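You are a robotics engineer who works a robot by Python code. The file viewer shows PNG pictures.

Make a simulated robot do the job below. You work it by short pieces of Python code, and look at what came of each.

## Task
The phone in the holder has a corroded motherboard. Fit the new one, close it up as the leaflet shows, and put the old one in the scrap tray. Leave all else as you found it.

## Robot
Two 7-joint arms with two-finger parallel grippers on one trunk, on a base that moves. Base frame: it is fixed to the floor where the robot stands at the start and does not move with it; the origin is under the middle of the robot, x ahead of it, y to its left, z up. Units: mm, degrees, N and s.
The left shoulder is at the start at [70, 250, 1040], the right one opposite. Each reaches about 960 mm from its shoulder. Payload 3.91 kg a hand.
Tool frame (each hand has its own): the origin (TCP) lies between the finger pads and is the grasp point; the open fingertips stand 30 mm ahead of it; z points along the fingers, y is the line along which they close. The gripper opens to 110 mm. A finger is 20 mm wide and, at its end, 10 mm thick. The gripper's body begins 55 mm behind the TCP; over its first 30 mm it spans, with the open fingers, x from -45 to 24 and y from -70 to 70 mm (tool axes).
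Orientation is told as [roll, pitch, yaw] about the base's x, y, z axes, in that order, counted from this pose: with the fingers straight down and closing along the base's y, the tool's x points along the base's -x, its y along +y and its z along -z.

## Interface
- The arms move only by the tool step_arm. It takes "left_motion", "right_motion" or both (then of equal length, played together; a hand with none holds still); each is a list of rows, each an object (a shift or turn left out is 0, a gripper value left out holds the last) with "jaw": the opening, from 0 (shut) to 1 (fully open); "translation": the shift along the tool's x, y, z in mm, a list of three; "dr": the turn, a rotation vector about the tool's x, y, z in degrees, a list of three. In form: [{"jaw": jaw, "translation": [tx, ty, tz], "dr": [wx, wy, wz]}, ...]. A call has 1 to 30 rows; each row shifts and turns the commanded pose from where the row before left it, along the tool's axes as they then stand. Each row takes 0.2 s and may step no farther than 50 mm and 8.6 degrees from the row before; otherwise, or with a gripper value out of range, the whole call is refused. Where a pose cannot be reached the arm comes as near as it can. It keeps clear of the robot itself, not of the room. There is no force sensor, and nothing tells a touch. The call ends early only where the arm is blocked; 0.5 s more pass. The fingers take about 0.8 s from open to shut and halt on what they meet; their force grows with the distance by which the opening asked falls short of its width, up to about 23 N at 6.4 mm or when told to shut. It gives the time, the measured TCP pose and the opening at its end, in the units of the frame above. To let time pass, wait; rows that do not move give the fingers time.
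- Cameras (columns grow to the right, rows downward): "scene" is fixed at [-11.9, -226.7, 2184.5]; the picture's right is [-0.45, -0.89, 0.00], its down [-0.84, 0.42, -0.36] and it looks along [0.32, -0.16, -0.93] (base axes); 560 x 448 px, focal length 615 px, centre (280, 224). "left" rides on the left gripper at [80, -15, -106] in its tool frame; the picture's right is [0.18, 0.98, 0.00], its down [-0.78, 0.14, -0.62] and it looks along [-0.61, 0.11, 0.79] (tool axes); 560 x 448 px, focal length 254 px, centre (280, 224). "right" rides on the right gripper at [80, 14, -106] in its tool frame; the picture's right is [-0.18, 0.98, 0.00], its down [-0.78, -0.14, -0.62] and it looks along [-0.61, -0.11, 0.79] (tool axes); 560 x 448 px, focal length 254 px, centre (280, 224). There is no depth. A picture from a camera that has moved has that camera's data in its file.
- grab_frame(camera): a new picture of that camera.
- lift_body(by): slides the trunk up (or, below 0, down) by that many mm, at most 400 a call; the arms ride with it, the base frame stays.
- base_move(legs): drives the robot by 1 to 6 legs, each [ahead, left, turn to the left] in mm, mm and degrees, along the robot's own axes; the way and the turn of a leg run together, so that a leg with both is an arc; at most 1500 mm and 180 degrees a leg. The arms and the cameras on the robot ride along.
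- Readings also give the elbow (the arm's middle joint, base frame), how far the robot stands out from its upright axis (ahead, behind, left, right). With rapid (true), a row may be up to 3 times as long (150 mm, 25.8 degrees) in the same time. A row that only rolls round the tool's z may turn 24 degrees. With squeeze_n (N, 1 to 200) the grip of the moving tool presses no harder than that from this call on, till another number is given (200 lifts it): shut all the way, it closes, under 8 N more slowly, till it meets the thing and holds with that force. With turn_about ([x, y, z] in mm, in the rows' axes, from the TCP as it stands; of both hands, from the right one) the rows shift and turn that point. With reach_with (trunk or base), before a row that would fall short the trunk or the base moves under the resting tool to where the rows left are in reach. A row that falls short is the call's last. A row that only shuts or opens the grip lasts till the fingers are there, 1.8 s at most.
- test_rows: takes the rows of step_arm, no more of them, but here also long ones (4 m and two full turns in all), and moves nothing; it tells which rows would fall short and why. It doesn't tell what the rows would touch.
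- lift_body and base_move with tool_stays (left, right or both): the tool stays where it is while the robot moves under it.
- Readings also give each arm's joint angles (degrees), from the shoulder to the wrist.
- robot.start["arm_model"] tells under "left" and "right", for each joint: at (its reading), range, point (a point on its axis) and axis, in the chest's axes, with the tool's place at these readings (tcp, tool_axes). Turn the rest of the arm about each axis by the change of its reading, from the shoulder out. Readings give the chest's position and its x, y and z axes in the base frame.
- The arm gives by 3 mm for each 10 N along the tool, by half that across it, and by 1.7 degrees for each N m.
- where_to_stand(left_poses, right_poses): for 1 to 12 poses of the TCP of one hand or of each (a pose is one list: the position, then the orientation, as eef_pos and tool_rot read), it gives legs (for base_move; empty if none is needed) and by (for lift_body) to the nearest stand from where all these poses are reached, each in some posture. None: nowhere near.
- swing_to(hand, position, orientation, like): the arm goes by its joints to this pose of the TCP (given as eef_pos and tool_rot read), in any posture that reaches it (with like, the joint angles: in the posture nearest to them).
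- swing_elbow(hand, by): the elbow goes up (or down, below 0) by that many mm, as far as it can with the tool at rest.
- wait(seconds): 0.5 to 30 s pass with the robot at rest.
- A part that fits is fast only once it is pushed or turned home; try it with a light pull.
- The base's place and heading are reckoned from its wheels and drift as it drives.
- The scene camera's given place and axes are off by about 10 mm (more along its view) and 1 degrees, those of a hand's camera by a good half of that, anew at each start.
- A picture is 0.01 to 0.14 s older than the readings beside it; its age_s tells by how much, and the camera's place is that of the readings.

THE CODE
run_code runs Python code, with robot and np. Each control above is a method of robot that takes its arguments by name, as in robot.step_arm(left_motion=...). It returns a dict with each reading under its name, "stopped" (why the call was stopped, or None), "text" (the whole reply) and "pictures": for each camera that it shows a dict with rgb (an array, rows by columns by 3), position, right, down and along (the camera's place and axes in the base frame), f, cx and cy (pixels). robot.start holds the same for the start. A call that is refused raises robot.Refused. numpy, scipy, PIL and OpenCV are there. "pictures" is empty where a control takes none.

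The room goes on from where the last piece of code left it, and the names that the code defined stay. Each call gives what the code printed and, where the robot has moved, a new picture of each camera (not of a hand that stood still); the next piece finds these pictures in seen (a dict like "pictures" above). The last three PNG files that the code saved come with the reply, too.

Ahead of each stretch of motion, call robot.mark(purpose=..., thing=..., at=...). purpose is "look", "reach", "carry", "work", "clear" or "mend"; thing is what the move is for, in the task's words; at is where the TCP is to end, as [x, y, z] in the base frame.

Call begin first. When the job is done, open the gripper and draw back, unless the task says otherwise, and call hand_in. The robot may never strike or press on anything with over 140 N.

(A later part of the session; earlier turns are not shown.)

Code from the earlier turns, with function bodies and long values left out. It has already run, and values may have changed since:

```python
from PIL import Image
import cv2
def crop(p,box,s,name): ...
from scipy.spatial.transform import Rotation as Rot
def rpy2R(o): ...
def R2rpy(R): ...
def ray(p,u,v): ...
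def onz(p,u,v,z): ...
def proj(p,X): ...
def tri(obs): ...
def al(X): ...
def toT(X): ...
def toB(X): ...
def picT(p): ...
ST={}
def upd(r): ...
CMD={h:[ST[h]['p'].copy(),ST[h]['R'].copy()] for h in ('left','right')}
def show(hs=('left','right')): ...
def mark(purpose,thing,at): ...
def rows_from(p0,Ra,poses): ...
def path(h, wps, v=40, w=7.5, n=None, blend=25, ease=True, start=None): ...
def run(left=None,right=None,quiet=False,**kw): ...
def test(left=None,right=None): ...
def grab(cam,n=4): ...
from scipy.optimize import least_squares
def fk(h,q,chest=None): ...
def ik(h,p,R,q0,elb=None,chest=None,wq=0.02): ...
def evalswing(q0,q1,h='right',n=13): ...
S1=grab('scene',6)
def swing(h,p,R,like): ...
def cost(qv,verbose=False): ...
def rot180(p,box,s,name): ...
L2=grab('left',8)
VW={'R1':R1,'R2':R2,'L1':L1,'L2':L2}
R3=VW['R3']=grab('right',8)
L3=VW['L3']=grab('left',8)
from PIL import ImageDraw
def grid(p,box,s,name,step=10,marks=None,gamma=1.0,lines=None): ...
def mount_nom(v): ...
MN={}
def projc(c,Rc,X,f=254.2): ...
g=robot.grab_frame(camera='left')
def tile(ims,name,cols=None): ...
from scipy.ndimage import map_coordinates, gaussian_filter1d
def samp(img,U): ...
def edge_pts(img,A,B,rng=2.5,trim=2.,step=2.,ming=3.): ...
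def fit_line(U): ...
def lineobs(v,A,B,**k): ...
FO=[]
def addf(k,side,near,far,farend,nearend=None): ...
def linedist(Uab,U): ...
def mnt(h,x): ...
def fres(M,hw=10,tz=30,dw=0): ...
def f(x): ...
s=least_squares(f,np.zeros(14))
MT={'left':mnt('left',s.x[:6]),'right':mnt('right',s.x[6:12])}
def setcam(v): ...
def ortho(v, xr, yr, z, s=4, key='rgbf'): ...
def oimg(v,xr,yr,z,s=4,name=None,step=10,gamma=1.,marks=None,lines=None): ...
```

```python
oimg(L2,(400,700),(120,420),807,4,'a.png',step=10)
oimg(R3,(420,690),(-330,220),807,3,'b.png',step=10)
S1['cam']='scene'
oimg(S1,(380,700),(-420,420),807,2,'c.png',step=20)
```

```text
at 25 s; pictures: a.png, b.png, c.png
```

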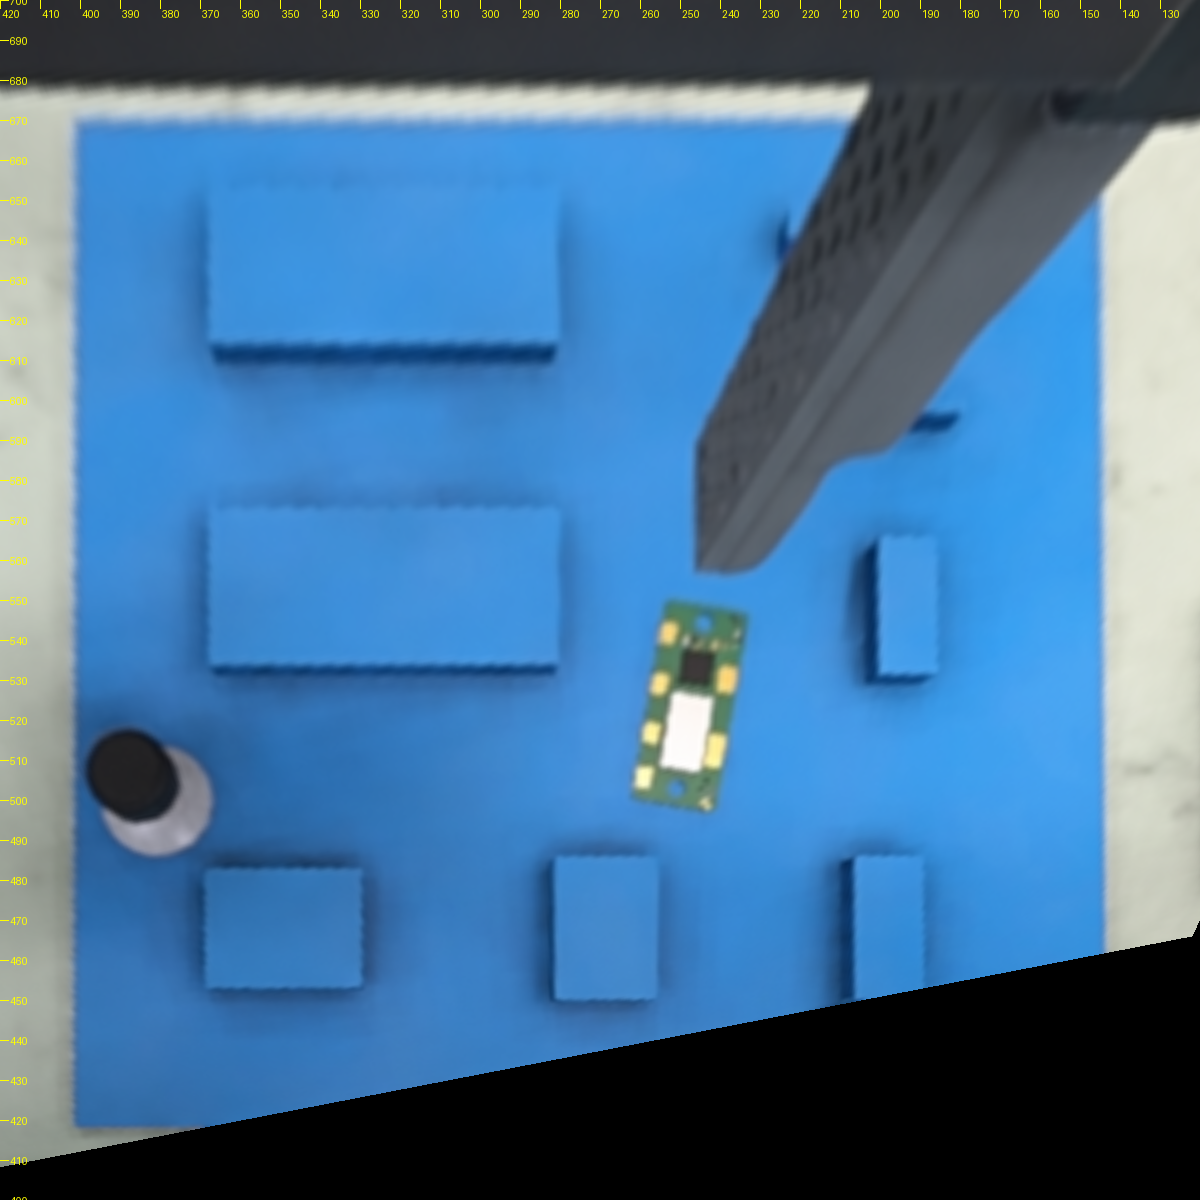

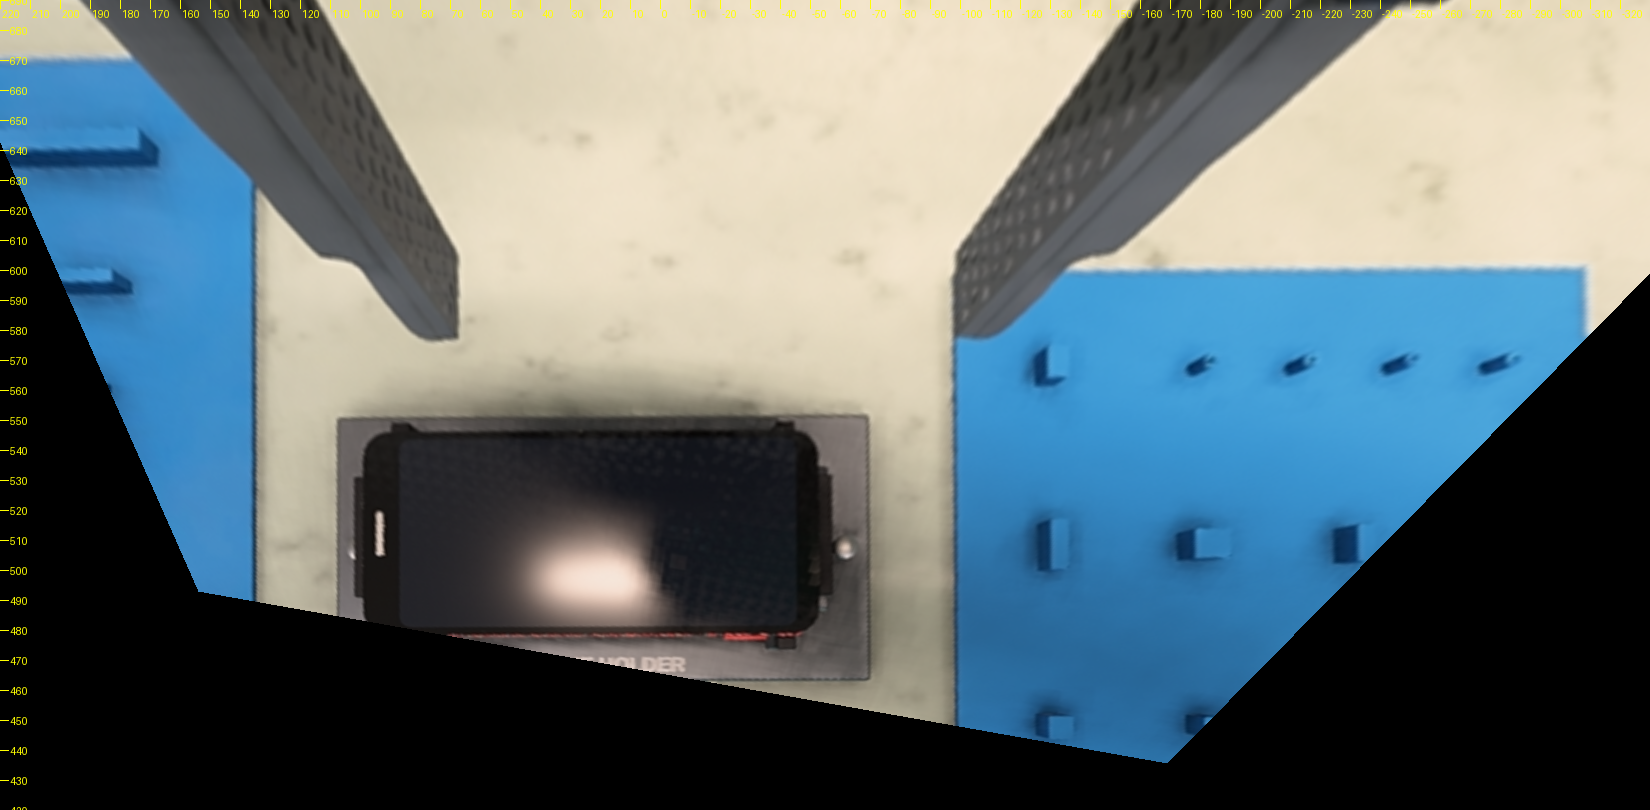

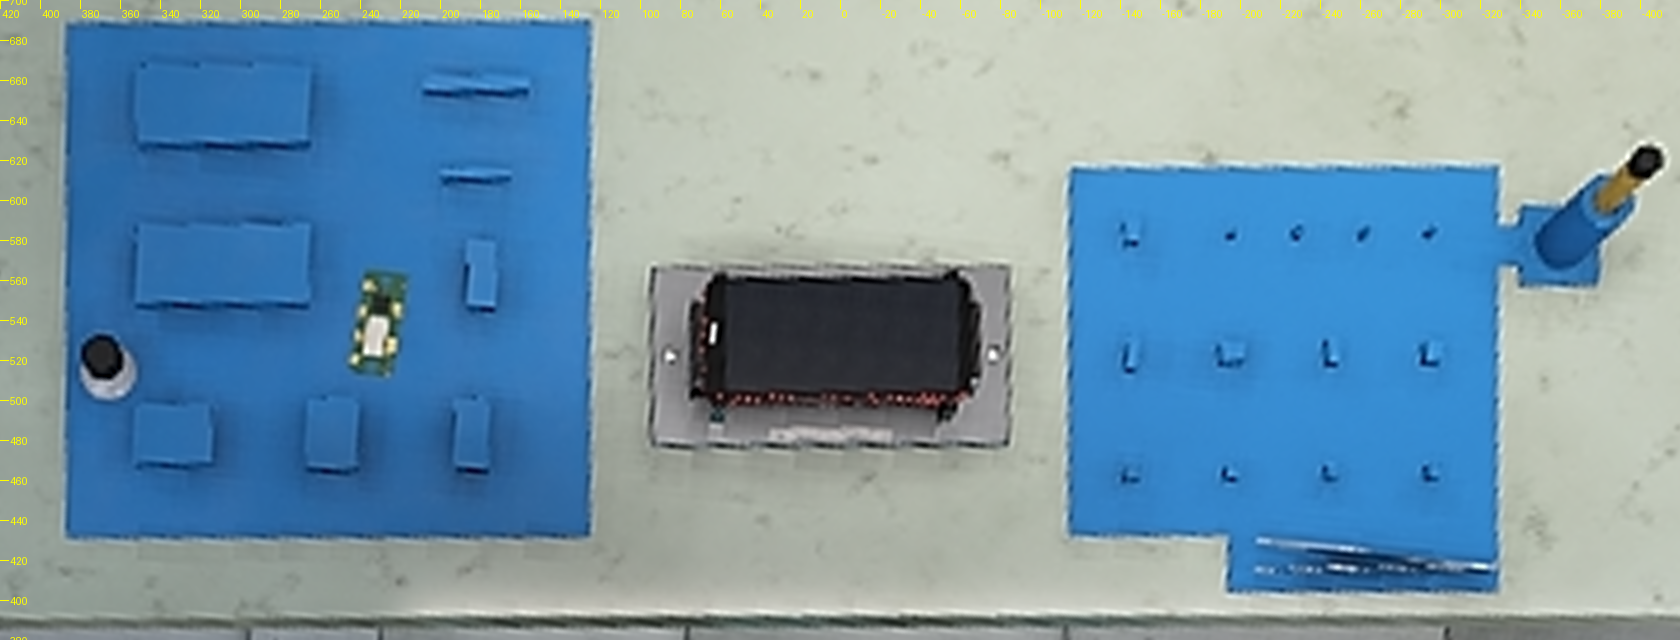

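```python
W={'zm':800.,'zp':807.,'zh':803.,'psi':0.,'psih':0.}
RECT={}
def addrect(n,x0,x1,y0,y1,z,psi='psi',kind='ped',sides='NFRL'):
    for k,val in zip(('x0','x1','y0','y1'),(x0,x1,y0,y1)): W[n+'.'+k]=float(val)
    RECT[n]=dict(z=z,psi=psi,kind=kind,sides=sides)
addrect('matL',418,677,139.5,403.5,'zm',kind='mat'); addrect('matR',421,604.5,-103,-319.5,'zm',kind='mat',sides='FRL')
W['matR.y0'],W['matR.y1']=-319.5,-103
addrect('plate',463.5,552.5,-71,109.5,'zh','psih',kind='plate')
addrect('Pbat',453.2,483.2,329.6,368.8,'zp');addrect('Psh1',450.2,486,255.6,281.4,'zp');addrect('Psh2',450.2,486,189.2,206.4,'zp')
addrect('Pscr',533.8,573.5,280.2,367.8,'zp');addrect('Phou',614.2,654,280.2,367.8,'zp');addrect('Pmb',531.4,566.4,185.8,200.8,'zp')
addrect('Paer',596.6,600.4,181.5,212,'zp');addrect('Prib',641,647,173.5,224,'zp')
addrect('Pa',565.5,575,-135.5,-129.5,'zp');addrect('Pb',500.5,517,-136,-130.5,'zp');addrect('Pc',504,514,-189.5,-178,'zp');addrect('Pe',444,452,-137.5,-129.5,'zp')
PIV=np.array([520.,0])
def wpt(x,y,z,psi):
    c,s_=np.cos(np.radians(psi)),np.sin(np.radians(psi));x=x-PIV[0];y=y-PIV[1]
    return np.stack([PIV[0]+c*x-s_*y,PIV[1]+s_*x+c*y,z+0*x],-1)
SIDE={'N':(('x0','y0'),('x0','y1'),(-1,0)),'F':(('x1','y0'),('x1','y1'),(1,0)),'R':(('x0','y0'),('x1','y0'),(0,-1)),'L':(('x0','y1'),('x1','y1'),(0,1))}
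def segkeys(n,sd):
    r=RECT[n];a,b,_=SIDE[sd];return [n+'.'+a[0],n+'.'+a[1],n+'.'+b[0],n+'.'+b[1],r['z'],r['psi']]
def seg3(n,sd):
    k=[W[x] for x in segkeys(n,sd)];return wpt(np.array([k[0],k[2]]),np.array([k[1],k[3]]),k[4],k[5])
def rectc(n):
    return wpt(np.array((W[n+'.x0']+W[n+'.x1'])/2),np.array((W[n+'.y0']+W[n+'.y1'])/2),W[RECT[n]['z']],W[RECT[n]['psi']])
def gmask(v,extra=None):
    m=np.zeros((448,560),np.uint8)
    if v['cam']=='scene': return m
    c,Rc=MT[v['cam']];w=v['w']/2
    def hull(X): cv2.fillConvexPoly(m,cv2.convexHull(projc(c,Rc,X).astype(np.int32)),1)
    for sg in (-1,1):
        hull([[x,sg*y,z] for x in(-10,10) for y in(w,w+10) for z in(30,-50)]);hull([[x,sg*y,z] for x in(-10,10) for y in(w,w+20) for z in(6,-50)])
    hull([[x,y,z] for x in(-45,26) for y in(-74,74) for z in(-50,-75)])
    m[330:]=1
    for X in v.get('held',[]): hull(X)
    return cv2.dilate(m,np.ones((7,7),np.uint8))
def lin(v):
    if 'lin' not in v: v['lin']=(255*(v['rgbf']/255.)**2.2).astype(np.float32)
    return v['lin']
def edge_pol(img,A,B,nout,wt,rng=2.,trim=2.,step=1.5,ming=1.5):
    # edge whose weighted colour falls outward
    A=np.array(A,float);B=np.array(B,float);L=np.linalg.norm(B-A)
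    if L<2*trim+2: return np.zeros((0,2))
    t=(B-A)/L;n=np.array([-t[1],t[0]]);n*=np.sign(n@nout);ss=np.linspace(trim,L-trim,min(max(int((L-2*trim)/step)+1,3),200));oo=np.arange(-rng-1.5,rng+1.51,.25)
    pr=np.mean([samp(img,A+(ss[:,None,None]+k)*t+oo[None,:,None]*n) for k in (-.7,0,.7)],0)@np.array(wt,np.float32)
    g=-gaussian_filter1d(pr,2.,axis=1,order=1)*4;out=[]
    for s_,gi in zip(ss,g):
        i=6+np.argmax(gi[6:-6])
        if i<=6 or i>=len(oo)-7 or gi[i]<ming: continue
        w=np.clip(gi[i-5:i+6]-.6*gi[i],0,None);u=A+s_*t+(w@oo[i-5:i+6])/w.sum()*n
        if 2<u[0]<558 and 2<u[1]<446: out.append(u)
    return np.array(out).reshape(-1,2)
def clipseg(v,X):
    ts=np.linspace(0,1,200);Y=X[0]+ts[:,None]*(X[1]-X[0]);z=(Y-v['position'])@v['along'];U=proj(v,Y)
    ok=(z>20)&(U[:,0]>0)&(U[:,0]<560)&(U[:,1]>0)&(U[:,1]<448)
    if ok.sum()<3: return None
    i=np.where(ok)[0];return U[i[0]],U[i[-1]],Y[i[len(i)//2]]
def measure(v,rng=2.,skip=()):
    m=gmask(v);obs=[]
    for n,r in RECT.items():
        if n in skip or n in v.get('skip',()): continue
        for sd in r['sides']:
            X=seg3(n,sd);cs=clipseg(v,X)
            if cs is None: continue
            A,B,Xm=cs;o3=np.r_[SIDE[sd][2],0];nout=proj(v,Xm+o3*.5)-proj(v,Xm);facing=(v['position']-Xm)@o3>0
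            if r['kind']=='mat':
                if facing: continue
                wt=[-1,0,0]
            elif r['kind']=='plate':
                if facing: continue
                wt=[-.3,-.4,-.3]
            else: wt=[0,.5,.5]
            U=edge_pol(lin(v),A,B,nout,wt,rng=rng,ming=(3 if r['kind']=='ped' else 10))
            U=U[m[U[:,1].astype(int),U[:,0].astype(int)]==0]
            if len(U)<4: continue
            o=fit_line(U)
            if o is None or o[2]<max(4,.6*len(U)) or o[1]>.25: continue
            d=o[0][1]-o[0][0];ang=abs(np.cross(d/np.linalg.norm(d),(B-A)/np.linalg.norm(B-A)))
            if ang*np.linalg.norm(d)>rng+.5: continue
            obs.append((n,sd,o[0],(.15 if facing or r['kind']!='ped' else .3)*np.sqrt(1+8/o[2])))
    v['obs']=obs;return obs
XM=np.r_[s.x[:12]].copy(); FP=np.array([0.,0.])
def BA(keys,fixW=False,fixM=False,sp=.3,sr=.08,verbose=True,ptobs=()):
    global XM,FP
    wk=list(W);wi={k:i for i,k in enumerate(wk)};W0=np.array([W[k] for k in wk]);vs=[VW[k] for k in keys]
    O=[(i,[wi[x] for x in segkeys(n,sd)],U,sg) for i,v in enumerate(vs) for n,sd,U,sg in v['obs']]
    vi=np.array([o[0] for o in O]);I=np.array([o[1] for o in O]);UU=np.array([o[2] for o in O]);SG=np.array([o[3] for o in O])
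    P0_=np.array([v['H0'][0] for v in vs]);R0_=np.array([v['H0'][1] for v in vs]);hi=np.array([v['cam']=='right' for v in vs]).astype(int)
    nv=len(vs);x0=np.r_[XM,FP,W0,np.concatenate([v.get('dH',np.zeros(6)) for v in vs])]
    free=np.ones(len(x0),bool)
    if fixM: free[:14]=False
    if fixW: free[14:14+len(wk)]=False
    else:
        used=np.zeros(len(wk),bool);used[I.ravel()]=True;free[14:14+len(wk)]=used
    def f(xf):
        x=x0.copy();x[free]=xf;M=[mnt('left',x[:6]),mnt('right',x[6:12])];w=x[14:14+len(wk)];d=x[14+len(wk):].reshape(nv,6)
        Rh=Rot.from_rotvec(d[:,3:],degrees=True).as_matrix()@R0_;C=P0_+d[:,:3]+np.einsum('nij,nj->ni',Rh,np.array([M[0][0],M[1][0]])[hi]);Rc=Rh@np.array([M[0][1],M[1][1]])[hi]
        A=wpt(w[I[:,0]],w[I[:,1]],w[I[:,4]],w[I[:,5]])-C[vi];B=wpt(w[I[:,2]],w[I[:,3]],w[I[:,4]],w[I[:,5]])-C[vi]
        N=np.einsum('ni,nij->nj',np.cross(A,B),Rc[vi]);N/=np.linalg.norm(N[:,:2],axis=1)[:,None]
        e=(N[:,None,0]*(UU[...,0]-280)+N[:,None,1]*(UU[...,1]-224)+N[:,None,2]*254.2)/SG[:,None]
        e=e.ravel();e=np.sign(e)*np.sqrt(4*np.log1p(e*e/4))
        out=[e,(d/np.array([sp]*3+[sr]*3)).ravel(),(w-W0)/10]
        if not fixM: out+=[fres({'left':M[0],'right':M[1]},10+x[12],30,x[13])/1.5,x[:12]/np.tile([6,6,6,.6,.6,.6],2),x[12:14]/[.5,1]]
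        return np.concatenate(out)
    s=least_squares(f,x0[free],x_scale='jac',max_nfev=30);x=x0.copy();x[free]=s.x
    sd=np.zeros(len(x));sd[free]=np.sqrt(np.diag(np.linalg.inv(s.jac.T@s.jac)))
    XM=x[:12];FP=x[12:14];MT['left']=mnt('left',x[:6]);MT['right']=mnt('right',x[6:12])
    for k,val in zip(wk,x[14:]): W[k]=float(val)
    for v,d in zip(vs,x[14+len(wk):].reshape(nv,6)):
        v['dH']=d;v['H']=(v['H0'][0]+d[:3],Rot.from_rotvec(d[3:],degrees=True).as_matrix()@v['H0'][1])
    for v in (VW.values() if not fixM else vs): setcam(v)
    if verbose:
        e=s.fun[:2*len(O)]
        if not fixM: print('mount',XM,FP,'\n sd',sd[:14])
        if not fixW: print({k:(round(W[k],2),round(sd[14+wi[k]],2)) for k in wk if '.' not in k})
        for i,(k,v) in enumerate(zip(keys,vs)): print(k,len(v['obs']),'rms',np.sqrt(np.mean(e.reshape(-1,2)[vi==i]**2)).round(2) if len(v['obs']) else None,v['dH'])
def overlay(v,name,box=(0,0,560,290),s=3):
    grid(v,box,s,name,20,lines=[c[:2] for n in RECT for sd in RECT[n]['sides'] for c in [clipseg(v,seg3(n,sd))] if c is not None],marks=[u for o in v.get('obs',[]) for u in o[2]])
# fingers again, in linear light
FO0=list(FO)
FO=[(k,kind,side,U) if kind=='pt' else (k,kind,side,fit_line(edge_pts(lin(VW[k]),U[0]-.12*(U[1]-U[0]),U[1]+.12*(U[1]-U[0]),trim=0,ming=1)[0])[0]) for k,kind,side,U in FO0]
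FO=[o for o in FO if o[1]!='pt']
for rg_ in (3,2,1.5):
    for k in ('L2','L3','R3'): measure(VW[k],rg_)
    BA(['L2','L3','R3'],verbose=rg_==1.5)
overlay(L2,'a.png');overlay(L3,'b.png');overlay(R3,'c.png')
```

```text
mount [ 0.58  3.12 -6.01  0.4  -0.6  -0.73 -2.1  -6.38  1.06  0.88 -0.09 -0.15] [-0.18  1.39] 
 sd [0.47 0.39 0.73 0.1  0.1  0.12 0.45 0.5  0.67 0.12 0.17 0.16 0.11 0.49]
{'zm': (799.98, np.float64(1.94)), 'zp': (808.57, np.float64(1.61)), 'zh': (804.55, np.float64(3.79)), 'psi': (0.07, np.float64(0.11)), 'psih': (0.09, np.float64(0.14))}
L2 26 rms 0.28 [ 0.31  0.2   0.03  0.03 -0.06 -0.02]
L3 23 rms 0.24 [-0.38 -0.2  -0.08 -0.02  0.05  0.02]
R3 22 rms 0.21 [ 0.07  0.    0.04  0.05 -0.01 -0.05]
at 25 s; pictures: a.png, b.png, c.png
```

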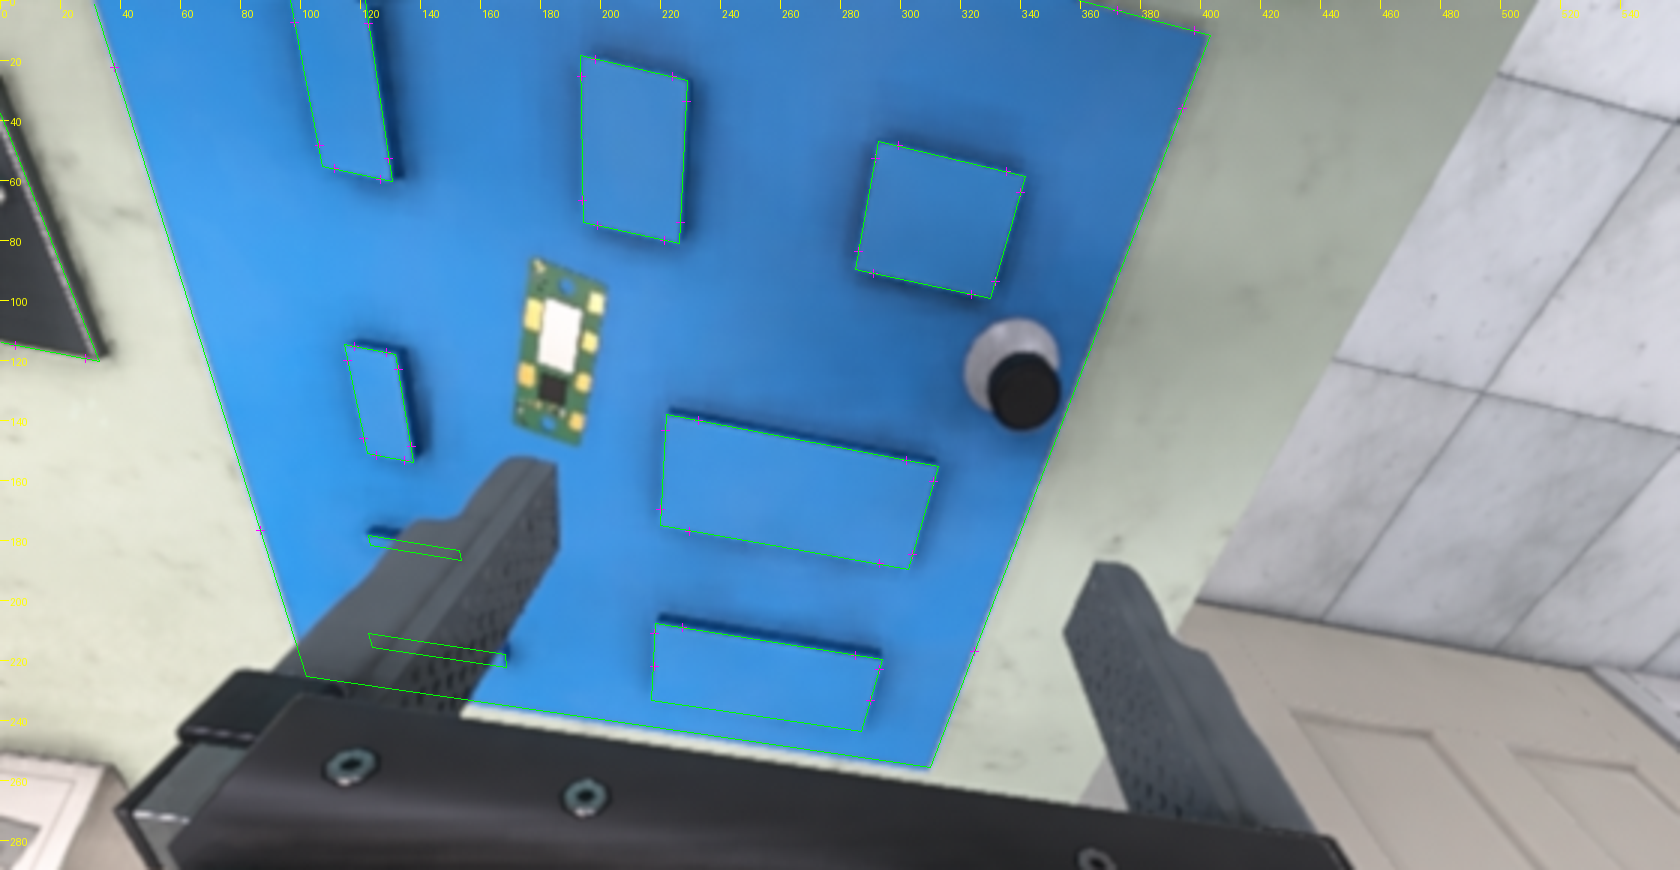

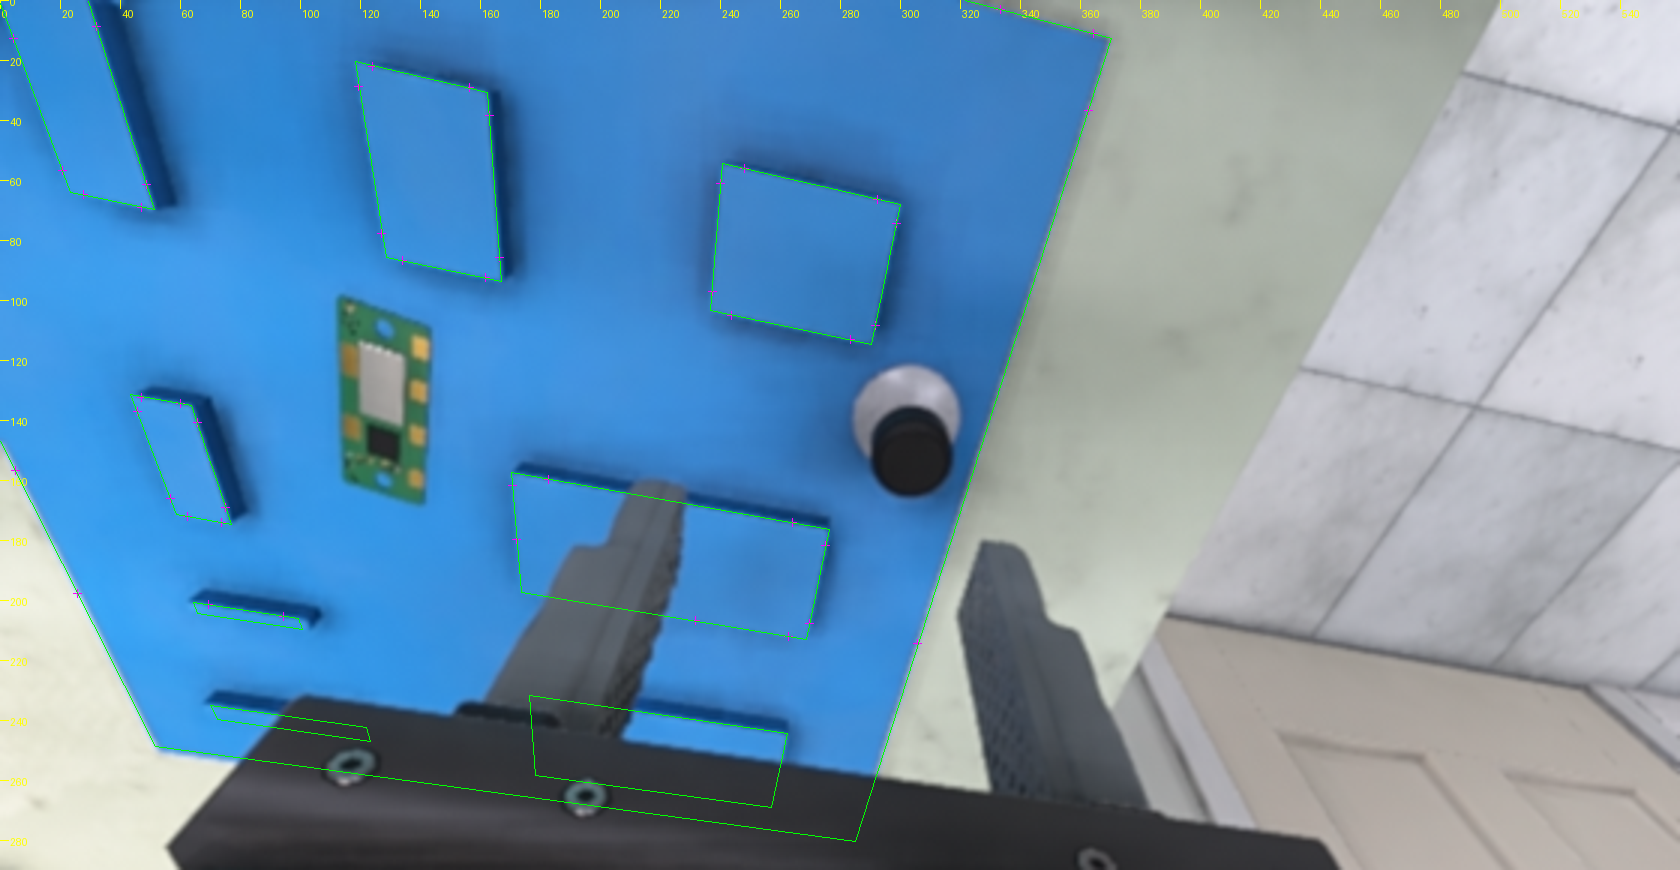

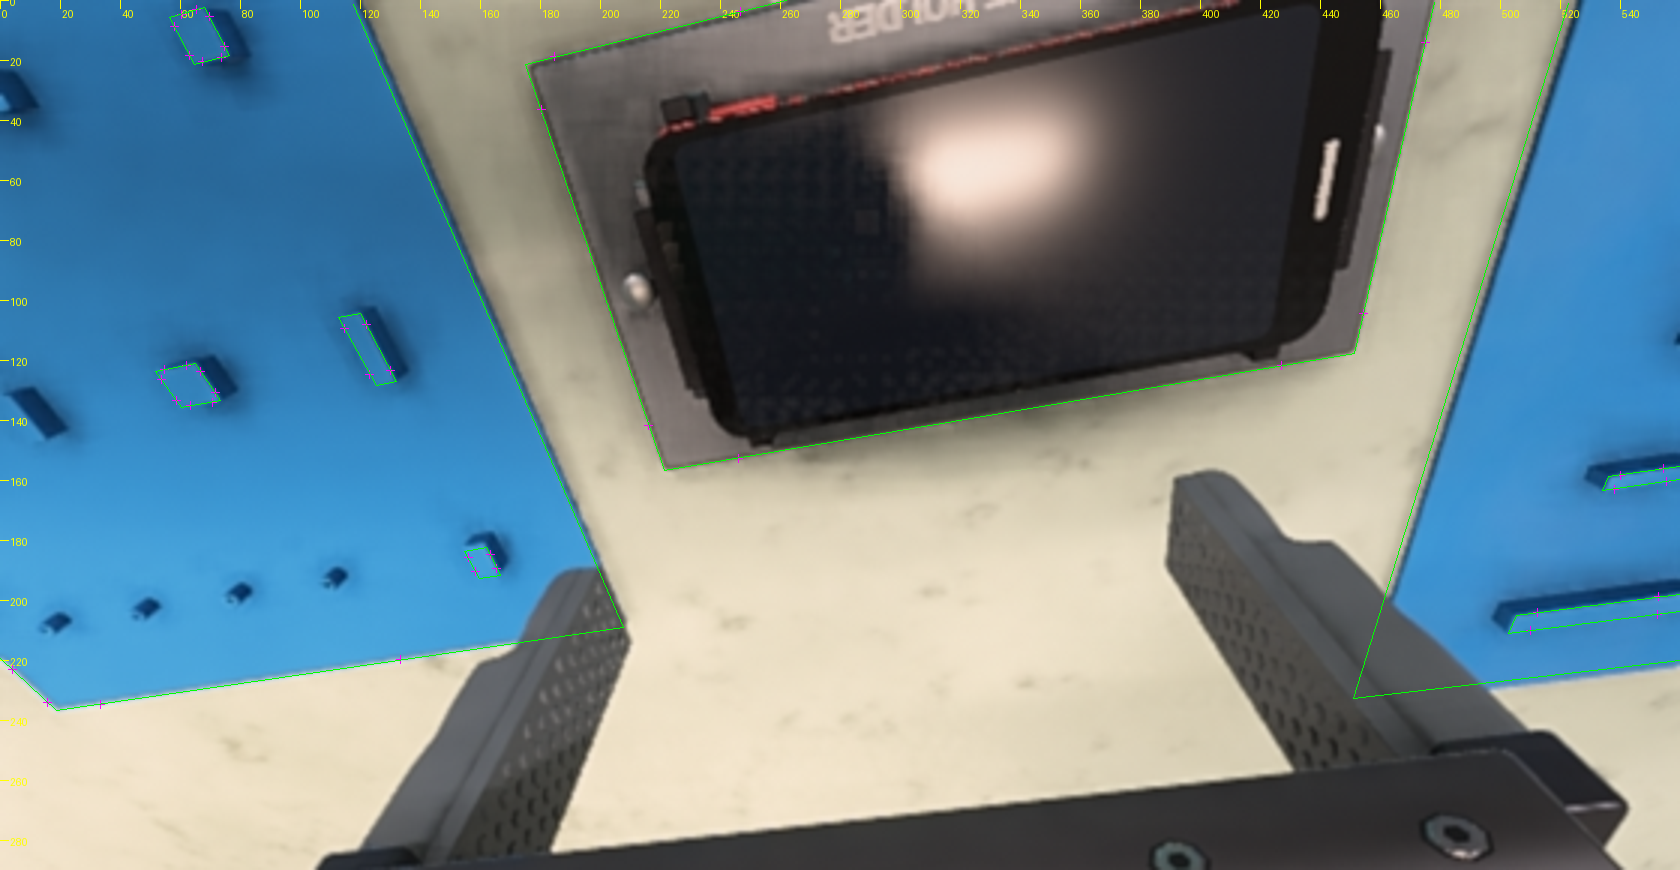

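```python
def lin(v):
    if 'lin' not in v: v['lin']=(255*(v['rgbf']/255.)**1.3).astype(np.float32)
    return v['lin']
for v in VW.values(): v.pop('lin',None)
def look(h,key,n=8):
    v=grab(h,n); setcam(v); VW[key]=v; return v
pR4=np.array([505,-112,885.]); RR4=rpy2R([0,-28,90])
pL4=np.array([501.5,381.5,868.])
pr=path('right',[(pR4,RR4)]); pl=path('left',[(pL4,None,42)],n=len(pr))
test(left=pl,right=pr)
mark('reach','suction cup',pL4)
run(left=pl,right=pr)
R4=look('right','R4');L4=look('left','L4')
CAL=['L2','L3','R3','L4','R4']
for rg_ in (3,2,1.5):
    for k in CAL: measure(VW[k],rg_)
    BA(CAL,verbose=rg_==1.5)
overlay(R4,'a.png');grid(L4,(220,110,350,240),8,'b.png',gamma=.6);grid(R4,(200,110,400,250),7,'c.png',gamma=.6)
```

```text
every row is in reach
left p [500.98 382.82 870.4 ] rpy [-0.2  0.1 -0. ] w 41.9 err [-0.52  1.32  2.4 ] [-0.2  0.1  0. ] q [ 68.  69. -85. 112.  77. -79.  44.] e [ 222.  620. 1137.]
right p [ 505.51 -111.17  884.5 ] rpy [  0.  -28.1  90. ] w 110.0 err [ 0.51  0.83 -0.5 ] [ 0.1 -0.   0. ] q [ 73.  48. -91. 114.  86. -56. -28.] e [ 340. -528. 1114.]
chest [   6.64    5.03 1197.5 ] t 28.3
mount [ 0.75  2.81 -6.1   0.31 -0.64 -0.79 -2.03 -6.42  0.86  0.86 -0.06 -0.15] [-0.16  1.53] 
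 sd [0.38 0.31 0.59 0.09 0.09 0.08 0.36 0.33 0.53 0.08 0.1  0.11 0.1  0.39]
{'zm': (802.28, np.float64(0.75)), 'zp': (810.85, np.float64(0.41)), 'zh': (806.14, np.float64(0.8)), 'psi': (0.11, np.float64(0.08)), 'psih': (0.05, np.float64(0.1))}
L2 26 rms 0.33 [ 0.23  0.55  0.09  0.06 -0.08 -0.01]
L3 23 rms 0.31 [-0.36 -0.04  0.31 -0.03  0.04  0.01]
R3 22 rms 0.31 [ 0.03  0.04  0.04  0.04  0.   -0.04]
L4 17 rms 0.36 [ 0.08 -0.51 -0.41  0.02  0.02 -0.01]
R4 13 rms 0.4 [ 0.03 -0.04 -0.03  0.01  0.03 -0.  ]
at 28 s; pictures: scene, right, left, a.png, b.png, c.png
```

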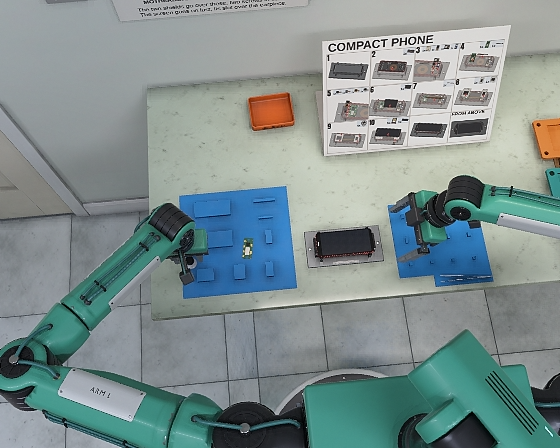

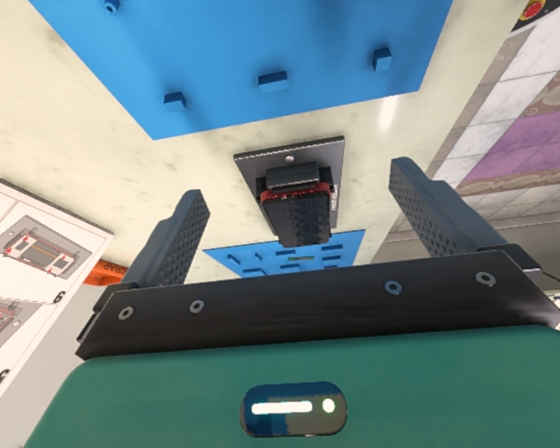

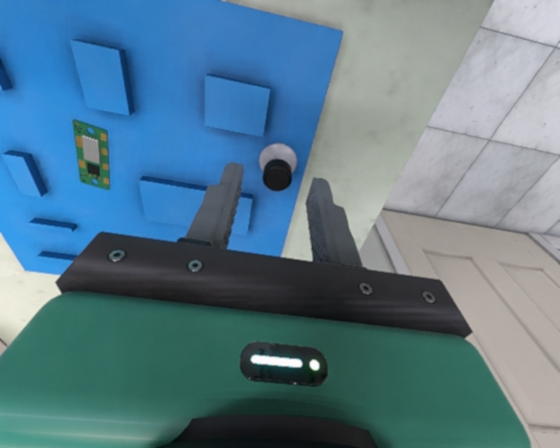

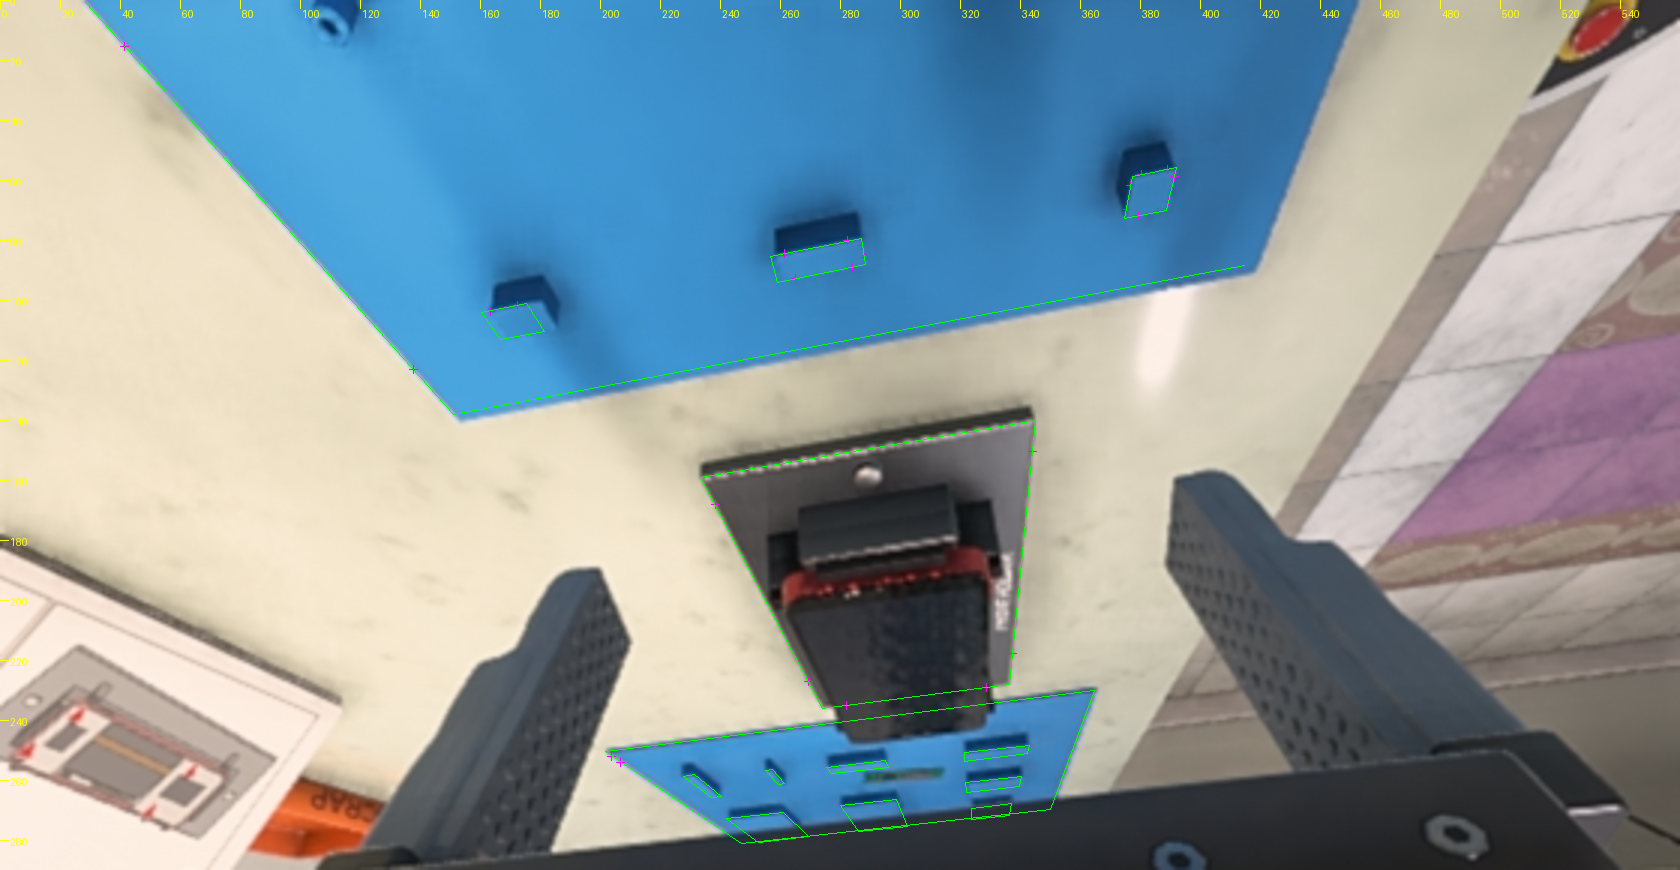

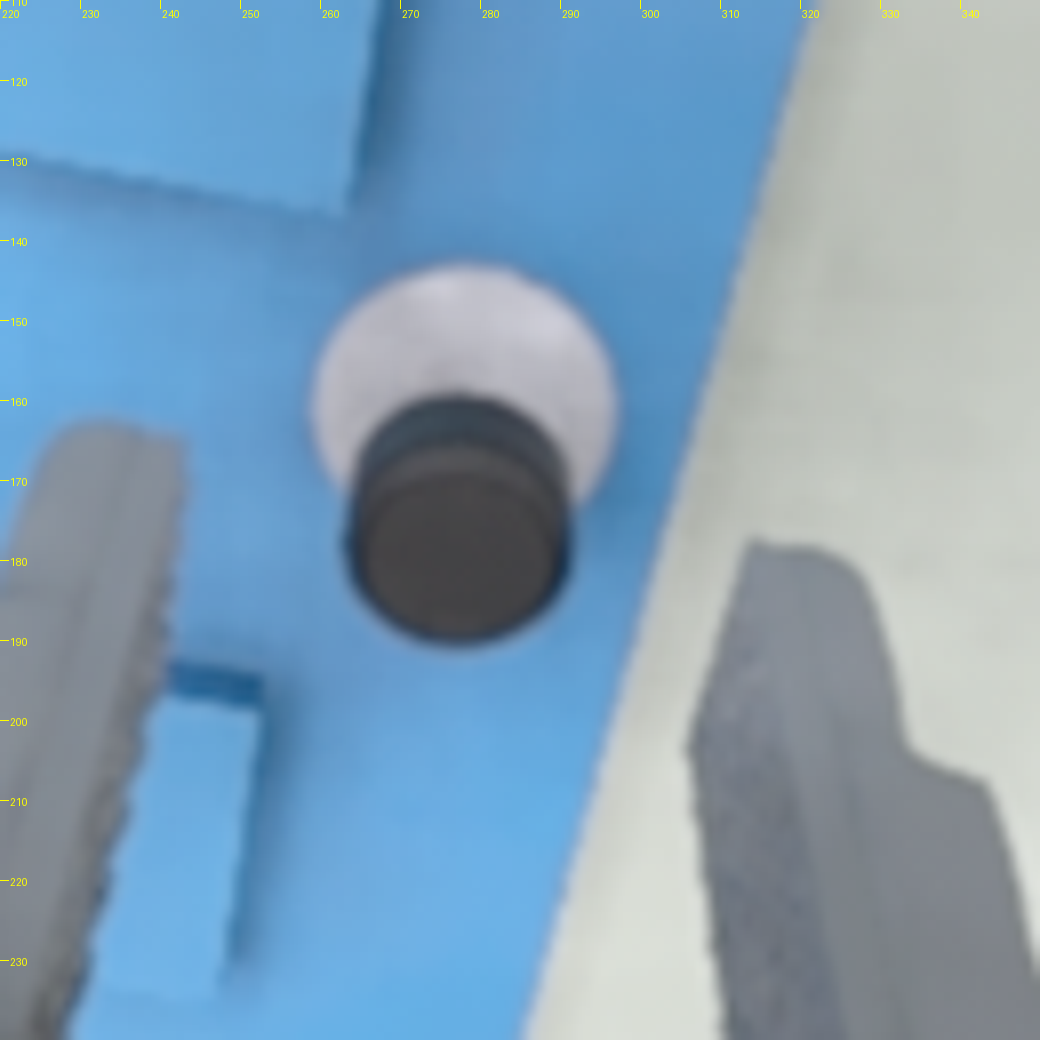

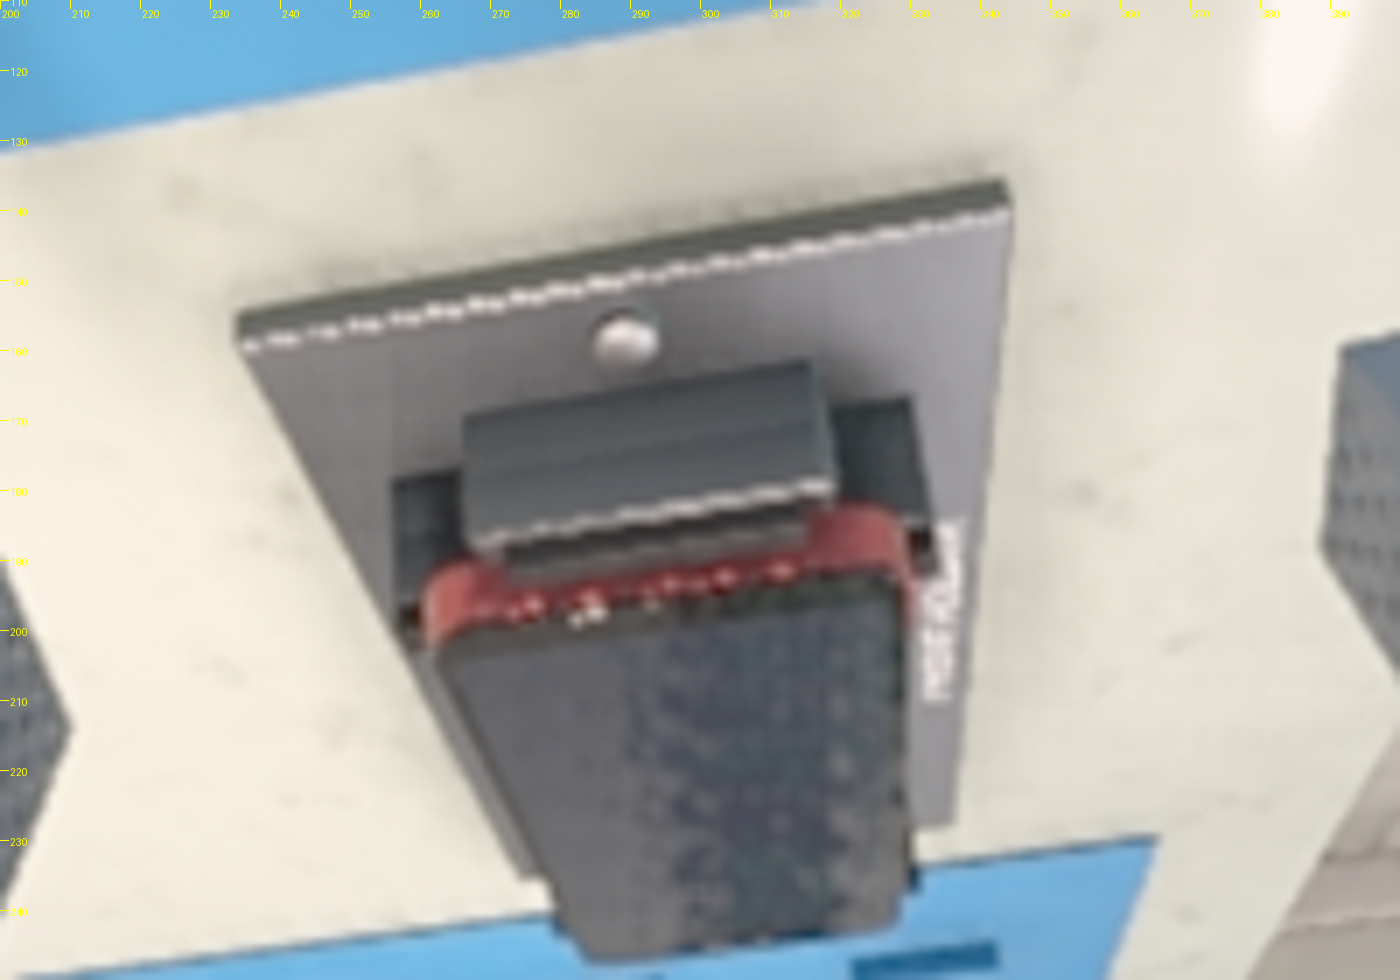

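```python
for k in CAL:
    v=VW[k]; print(k,v['Hc'][0]-v['cp'],v['tp']-v['cp'],v['H'][0]-v['cp'],Rot.from_matrix(v['H'][1]@v['cR'].T).as_rotvec(degrees=True))
print(tri([(R3,224.7,49.3),(R4,328,194.7)]),tri([(R3,246.5,142),(R4,264.3,204.3)]),tri([(R3,212.5,96.3),(R4,289.3,158.3)]))
def circ(c,r,z,n=60):
    a=np.linspace(0,2*np.pi,n);return np.c_[c[0]+r*np.cos(a),c[1]+r*np.sin(a),np.full(n,z)]
def fitcirc(views,c,r,z,wt,arc=None,fix=None,rng=2,it=3,ming=2):
    x=np.array([c[0],c[1],r,z],float)
    for _ in range(it):
        ob=[]
        for v in views:
            a=np.linspace(0,2*np.pi,72,endpoint=False);D=np.c_[np.cos(a),np.sin(a),0*a];X=np.r_[x[:2],x[3]]+x[2]*D
            away=np.r_[x[:2]-v['position'][:2],0];away/=np.linalg.norm(away);m=gmask(v)
            for Xi,Di in zip(X,D):
                if arc is not None and not(arc[0]<=Di@away<=arc[1]): continue
                u=proj(v,Xi);t=proj(v,Xi+np.cross([0,0,1],Di)*.1)-u;t/=np.linalg.norm(t);n=np.array([-t[1],t[0]]);n*=np.sign(n@(proj(v,Xi+Di*.1)-u))
                if not(2<u[0]<558 and 2<u[1]<446) or m[int(u[1]),int(u[0])]: continue
                oo=np.arange(-rng-1.5,rng+1.51,.25);pr=samp(v['rgbf'],(u+oo[:,None]*n)[None])[0]@np.array(wt);g=-gaussian_filter1d(pr,2.,order=1)*4;i=6+np.argmax(g[6:-6])
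                if i<=6 or i>=len(oo)-7 or g[i]<ming: continue
                w=np.clip(g[i-5:i+6]-.6*g[i],0,None);ob.append((v,u+(w@oo[i-5:i+6])/w.sum()*n))
        rs=[ray(v,*u) for v,u in ob];O=np.array([r_[0] for r_ in rs]);Dd=np.array([r_[1] for r_ in rs])
        def f(y):
            Pp=O+Dd*((y[3]-O[:,2])/Dd[:,2])[:,None];e=np.linalg.norm(Pp[:,:2]-y[:2],axis=1)-y[2]
            return np.r_[e,[(y[k]-val)*100 for k,val in (fix or {}).items()]]
        s_=least_squares(f,x,loss='soft_l1',f_scale=.15);x=s_.x
    return x,np.sqrt(np.median(s_.fun**2)),len(ob)
print('base',fitcirc([L2,L3,L4],(502,381.5),14.5,803,[1,0,0],arc=(-1,.1)))
print('knob far',fitcirc([L2,L3,L4],(501,381.5),10,829,[0,-.3,-.7],arc=(0.1,1),rng=3))
print('knob near',fitcirc([L2,L3,L4],(501,381.5),10,818,[-.5,-.3,-.2],arc=(-1,-.3),rng=3))
oimg(R3,(460,560),(-80,120),826,7,'a.png',gamma=.5)
```

```text
L2 [-0.09  1.08  0.3 ] [0.   1.85 1.  ] [0.18 2.01 0.74] [-0.15 -0.16  0.01]
L3 [0.27 0.47 0.72] [-0.06  0.14  0.1 ] [-0.25  0.26  0.72] [-0.24  0.04  0.02]
R3 [-1.28 -0.    1.59] [-1.32  0.45  1.  ] [-1.28  0.26  1.34] [ 0.04 -0.22 -0.04]
L4 [-0.34  0.73 -0.48] [-0.52  1.32  2.4 ] [-0.35  0.51  0.55] [-0.25  0.09  0.03]
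R4 [-0.54 -1.5   0.89] [ 0.51  0.83 -0.5 ] [ 0.01 -0.38  0.17] [ 0.22  0.11 -0.04]
(array([480.82, -39.13, 833.79]), [0.55, 0.55]) (array([534.6 , -40.41, 834.76]), [0.39, 0.39]) (array([507.64, -61.57, 807.47]), [0.38, 0.38])
base (array([501.63, 382.5 ,  14.02, 804.26]), np.float64(0.04955956656531413), 115)
knob far (array([501.58, 382.42,   9.53, 829.93]), np.float64(0.0494400820819223), 101)
knob near (array([501.6 , 382.45,   9.54, 820.42]), np.float64(0.044638774662114855), 87)
at 28 s; pictures: a.png
```

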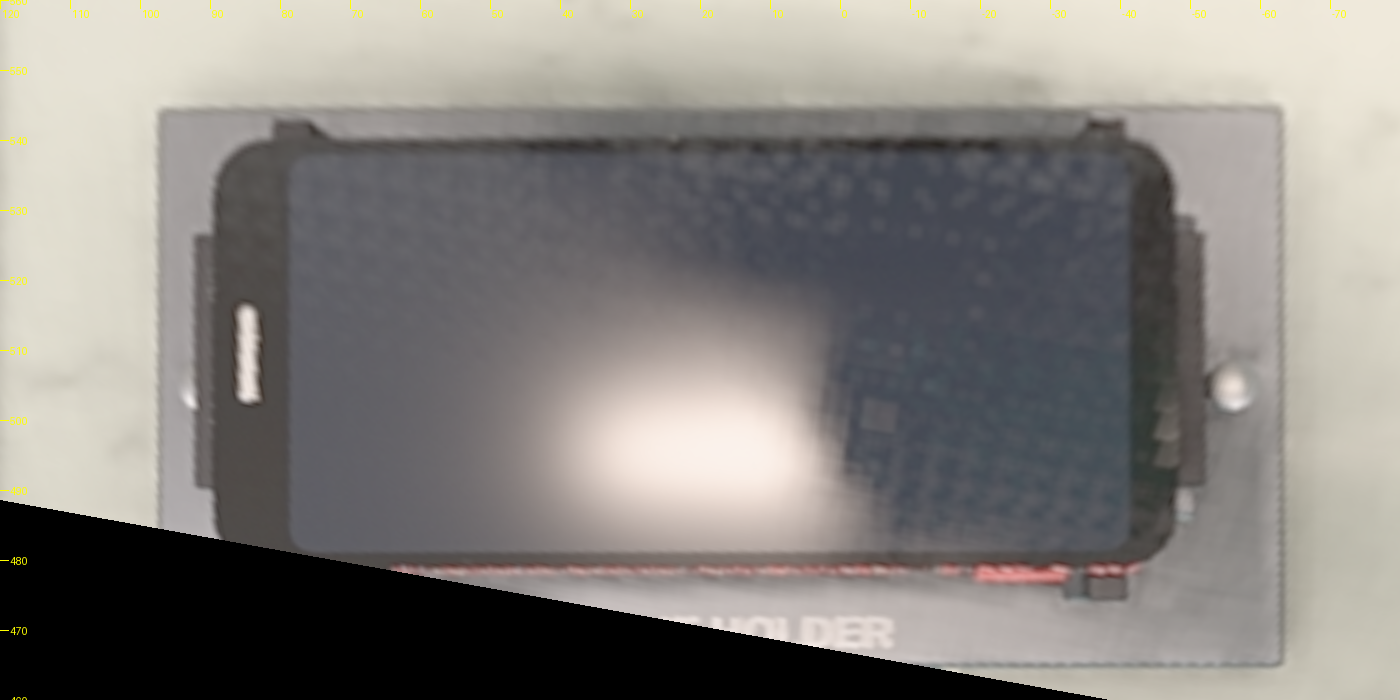

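```python
Gl=Rot.from_rotvec([-.2,0,0],degrees=True).as_matrix()
CMD['left']=[CMD['left'][0]+np.array([-.2,.6,.5]),Gl@CMD['left'][1]]
for k in ('L2','L3','L4'): VW[k]['cp']=VW[k]['cp']+np.array([-.2,.6,.5]);VW[k]['cR']=Gl@VW[k]['cR']
def prior(v):
    v['H0']=((v['Hc'][0]+v['tp'])*.3+.4*v['cp'],Rot.from_matrix([v['Hc'][1],v['tR'],v['cR']]).mean().as_matrix())
def look(h,key,n=8):
    v=grab(h,n); setcam(v); prior(v); v['H']=v['H0']; setcam(v); VW[key]=v; return v
for k in CAL: prior(VW[k])
W['Pa.x0']=560.5;W['matR.y1']=-101.5;W['matL.x1']=675.5
for rg_ in (3,2,1.5):
    for k in CAL: measure(VW[k],rg_)
    BA(CAL,verbose=rg_==1.5,sp=.45)
cb=fitcirc([L2,L3,L4],(501.6,382.4),9.5,830,[0,-.3,-.7],arc=(0.1,1))[0];print(cb)
CUP0=np.array([cb[0],cb[1],W['zm']]); RD=rpy2R([0,0,0])
def jawrows(h,w,n=1): return [(CMD[h][0].copy(),CMD[h][1].copy(),w)]*n
pg=np.array([cb[0],cb[1],845.])
mark('reach','suction cup',pg)
run(left=path('left',[(pg,RD,32)],v=20)+[(pg,RD,0)])
L5=look('left','L5')
grid(L5,(220,130,350,260),7,'b.png',gamma=.6)
```

```text
mount [ 0.81  2.88 -6.15  0.35 -0.66 -0.8  -1.97 -6.29  0.84  0.89 -0.08 -0.11] [-0.16  1.57] 
 sd [0.41 0.33 0.64 0.09 0.09 0.09 0.37 0.32 0.57 0.09 0.1  0.1  0.1  0.43]
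{'zm': (802.45, np.float64(0.85)), 'zp': (810.82, np.float64(0.55)), 'zh': (805.89, np.float64(0.88)), 'psi': (0.12, np.float64(0.08)), 'psih': (0.03, np.float64(0.1))}
L2 26 rms 0.33 [ 0.3   0.83  0.11  0.04 -0.07 -0.01]
L3 23 rms 0.29 [-0.3  -0.3   0.21 -0.02  0.03  0.01]
R3 22 rms 0.27 [-0.12  0.02  0.23  0.03 -0.   -0.03]
L4 17 rms 0.34 [-0.06 -0.53 -0.38  0.01  0.02  0.  ]
R4 14 rms 0.33 [ 0.18 -0.02 -0.17  0.01  0.04 -0.01]
[501.52 382.23   9.54 829.86]
left p [500.5  383.49 844.5 ] rpy [ 0.1 -0.3 -0. ] w 18.6 err [-1.02  1.26 -0.5 ] [ 0.1 -0.3  0. ] q [ 68.  68. -86. 111.  76. -77.  44.] e [ 226.  618. 1124.]
chest [   5.63    4.85 1185.6 ] t 29.7
at 30 s; pictures: scene, left, b.png
```

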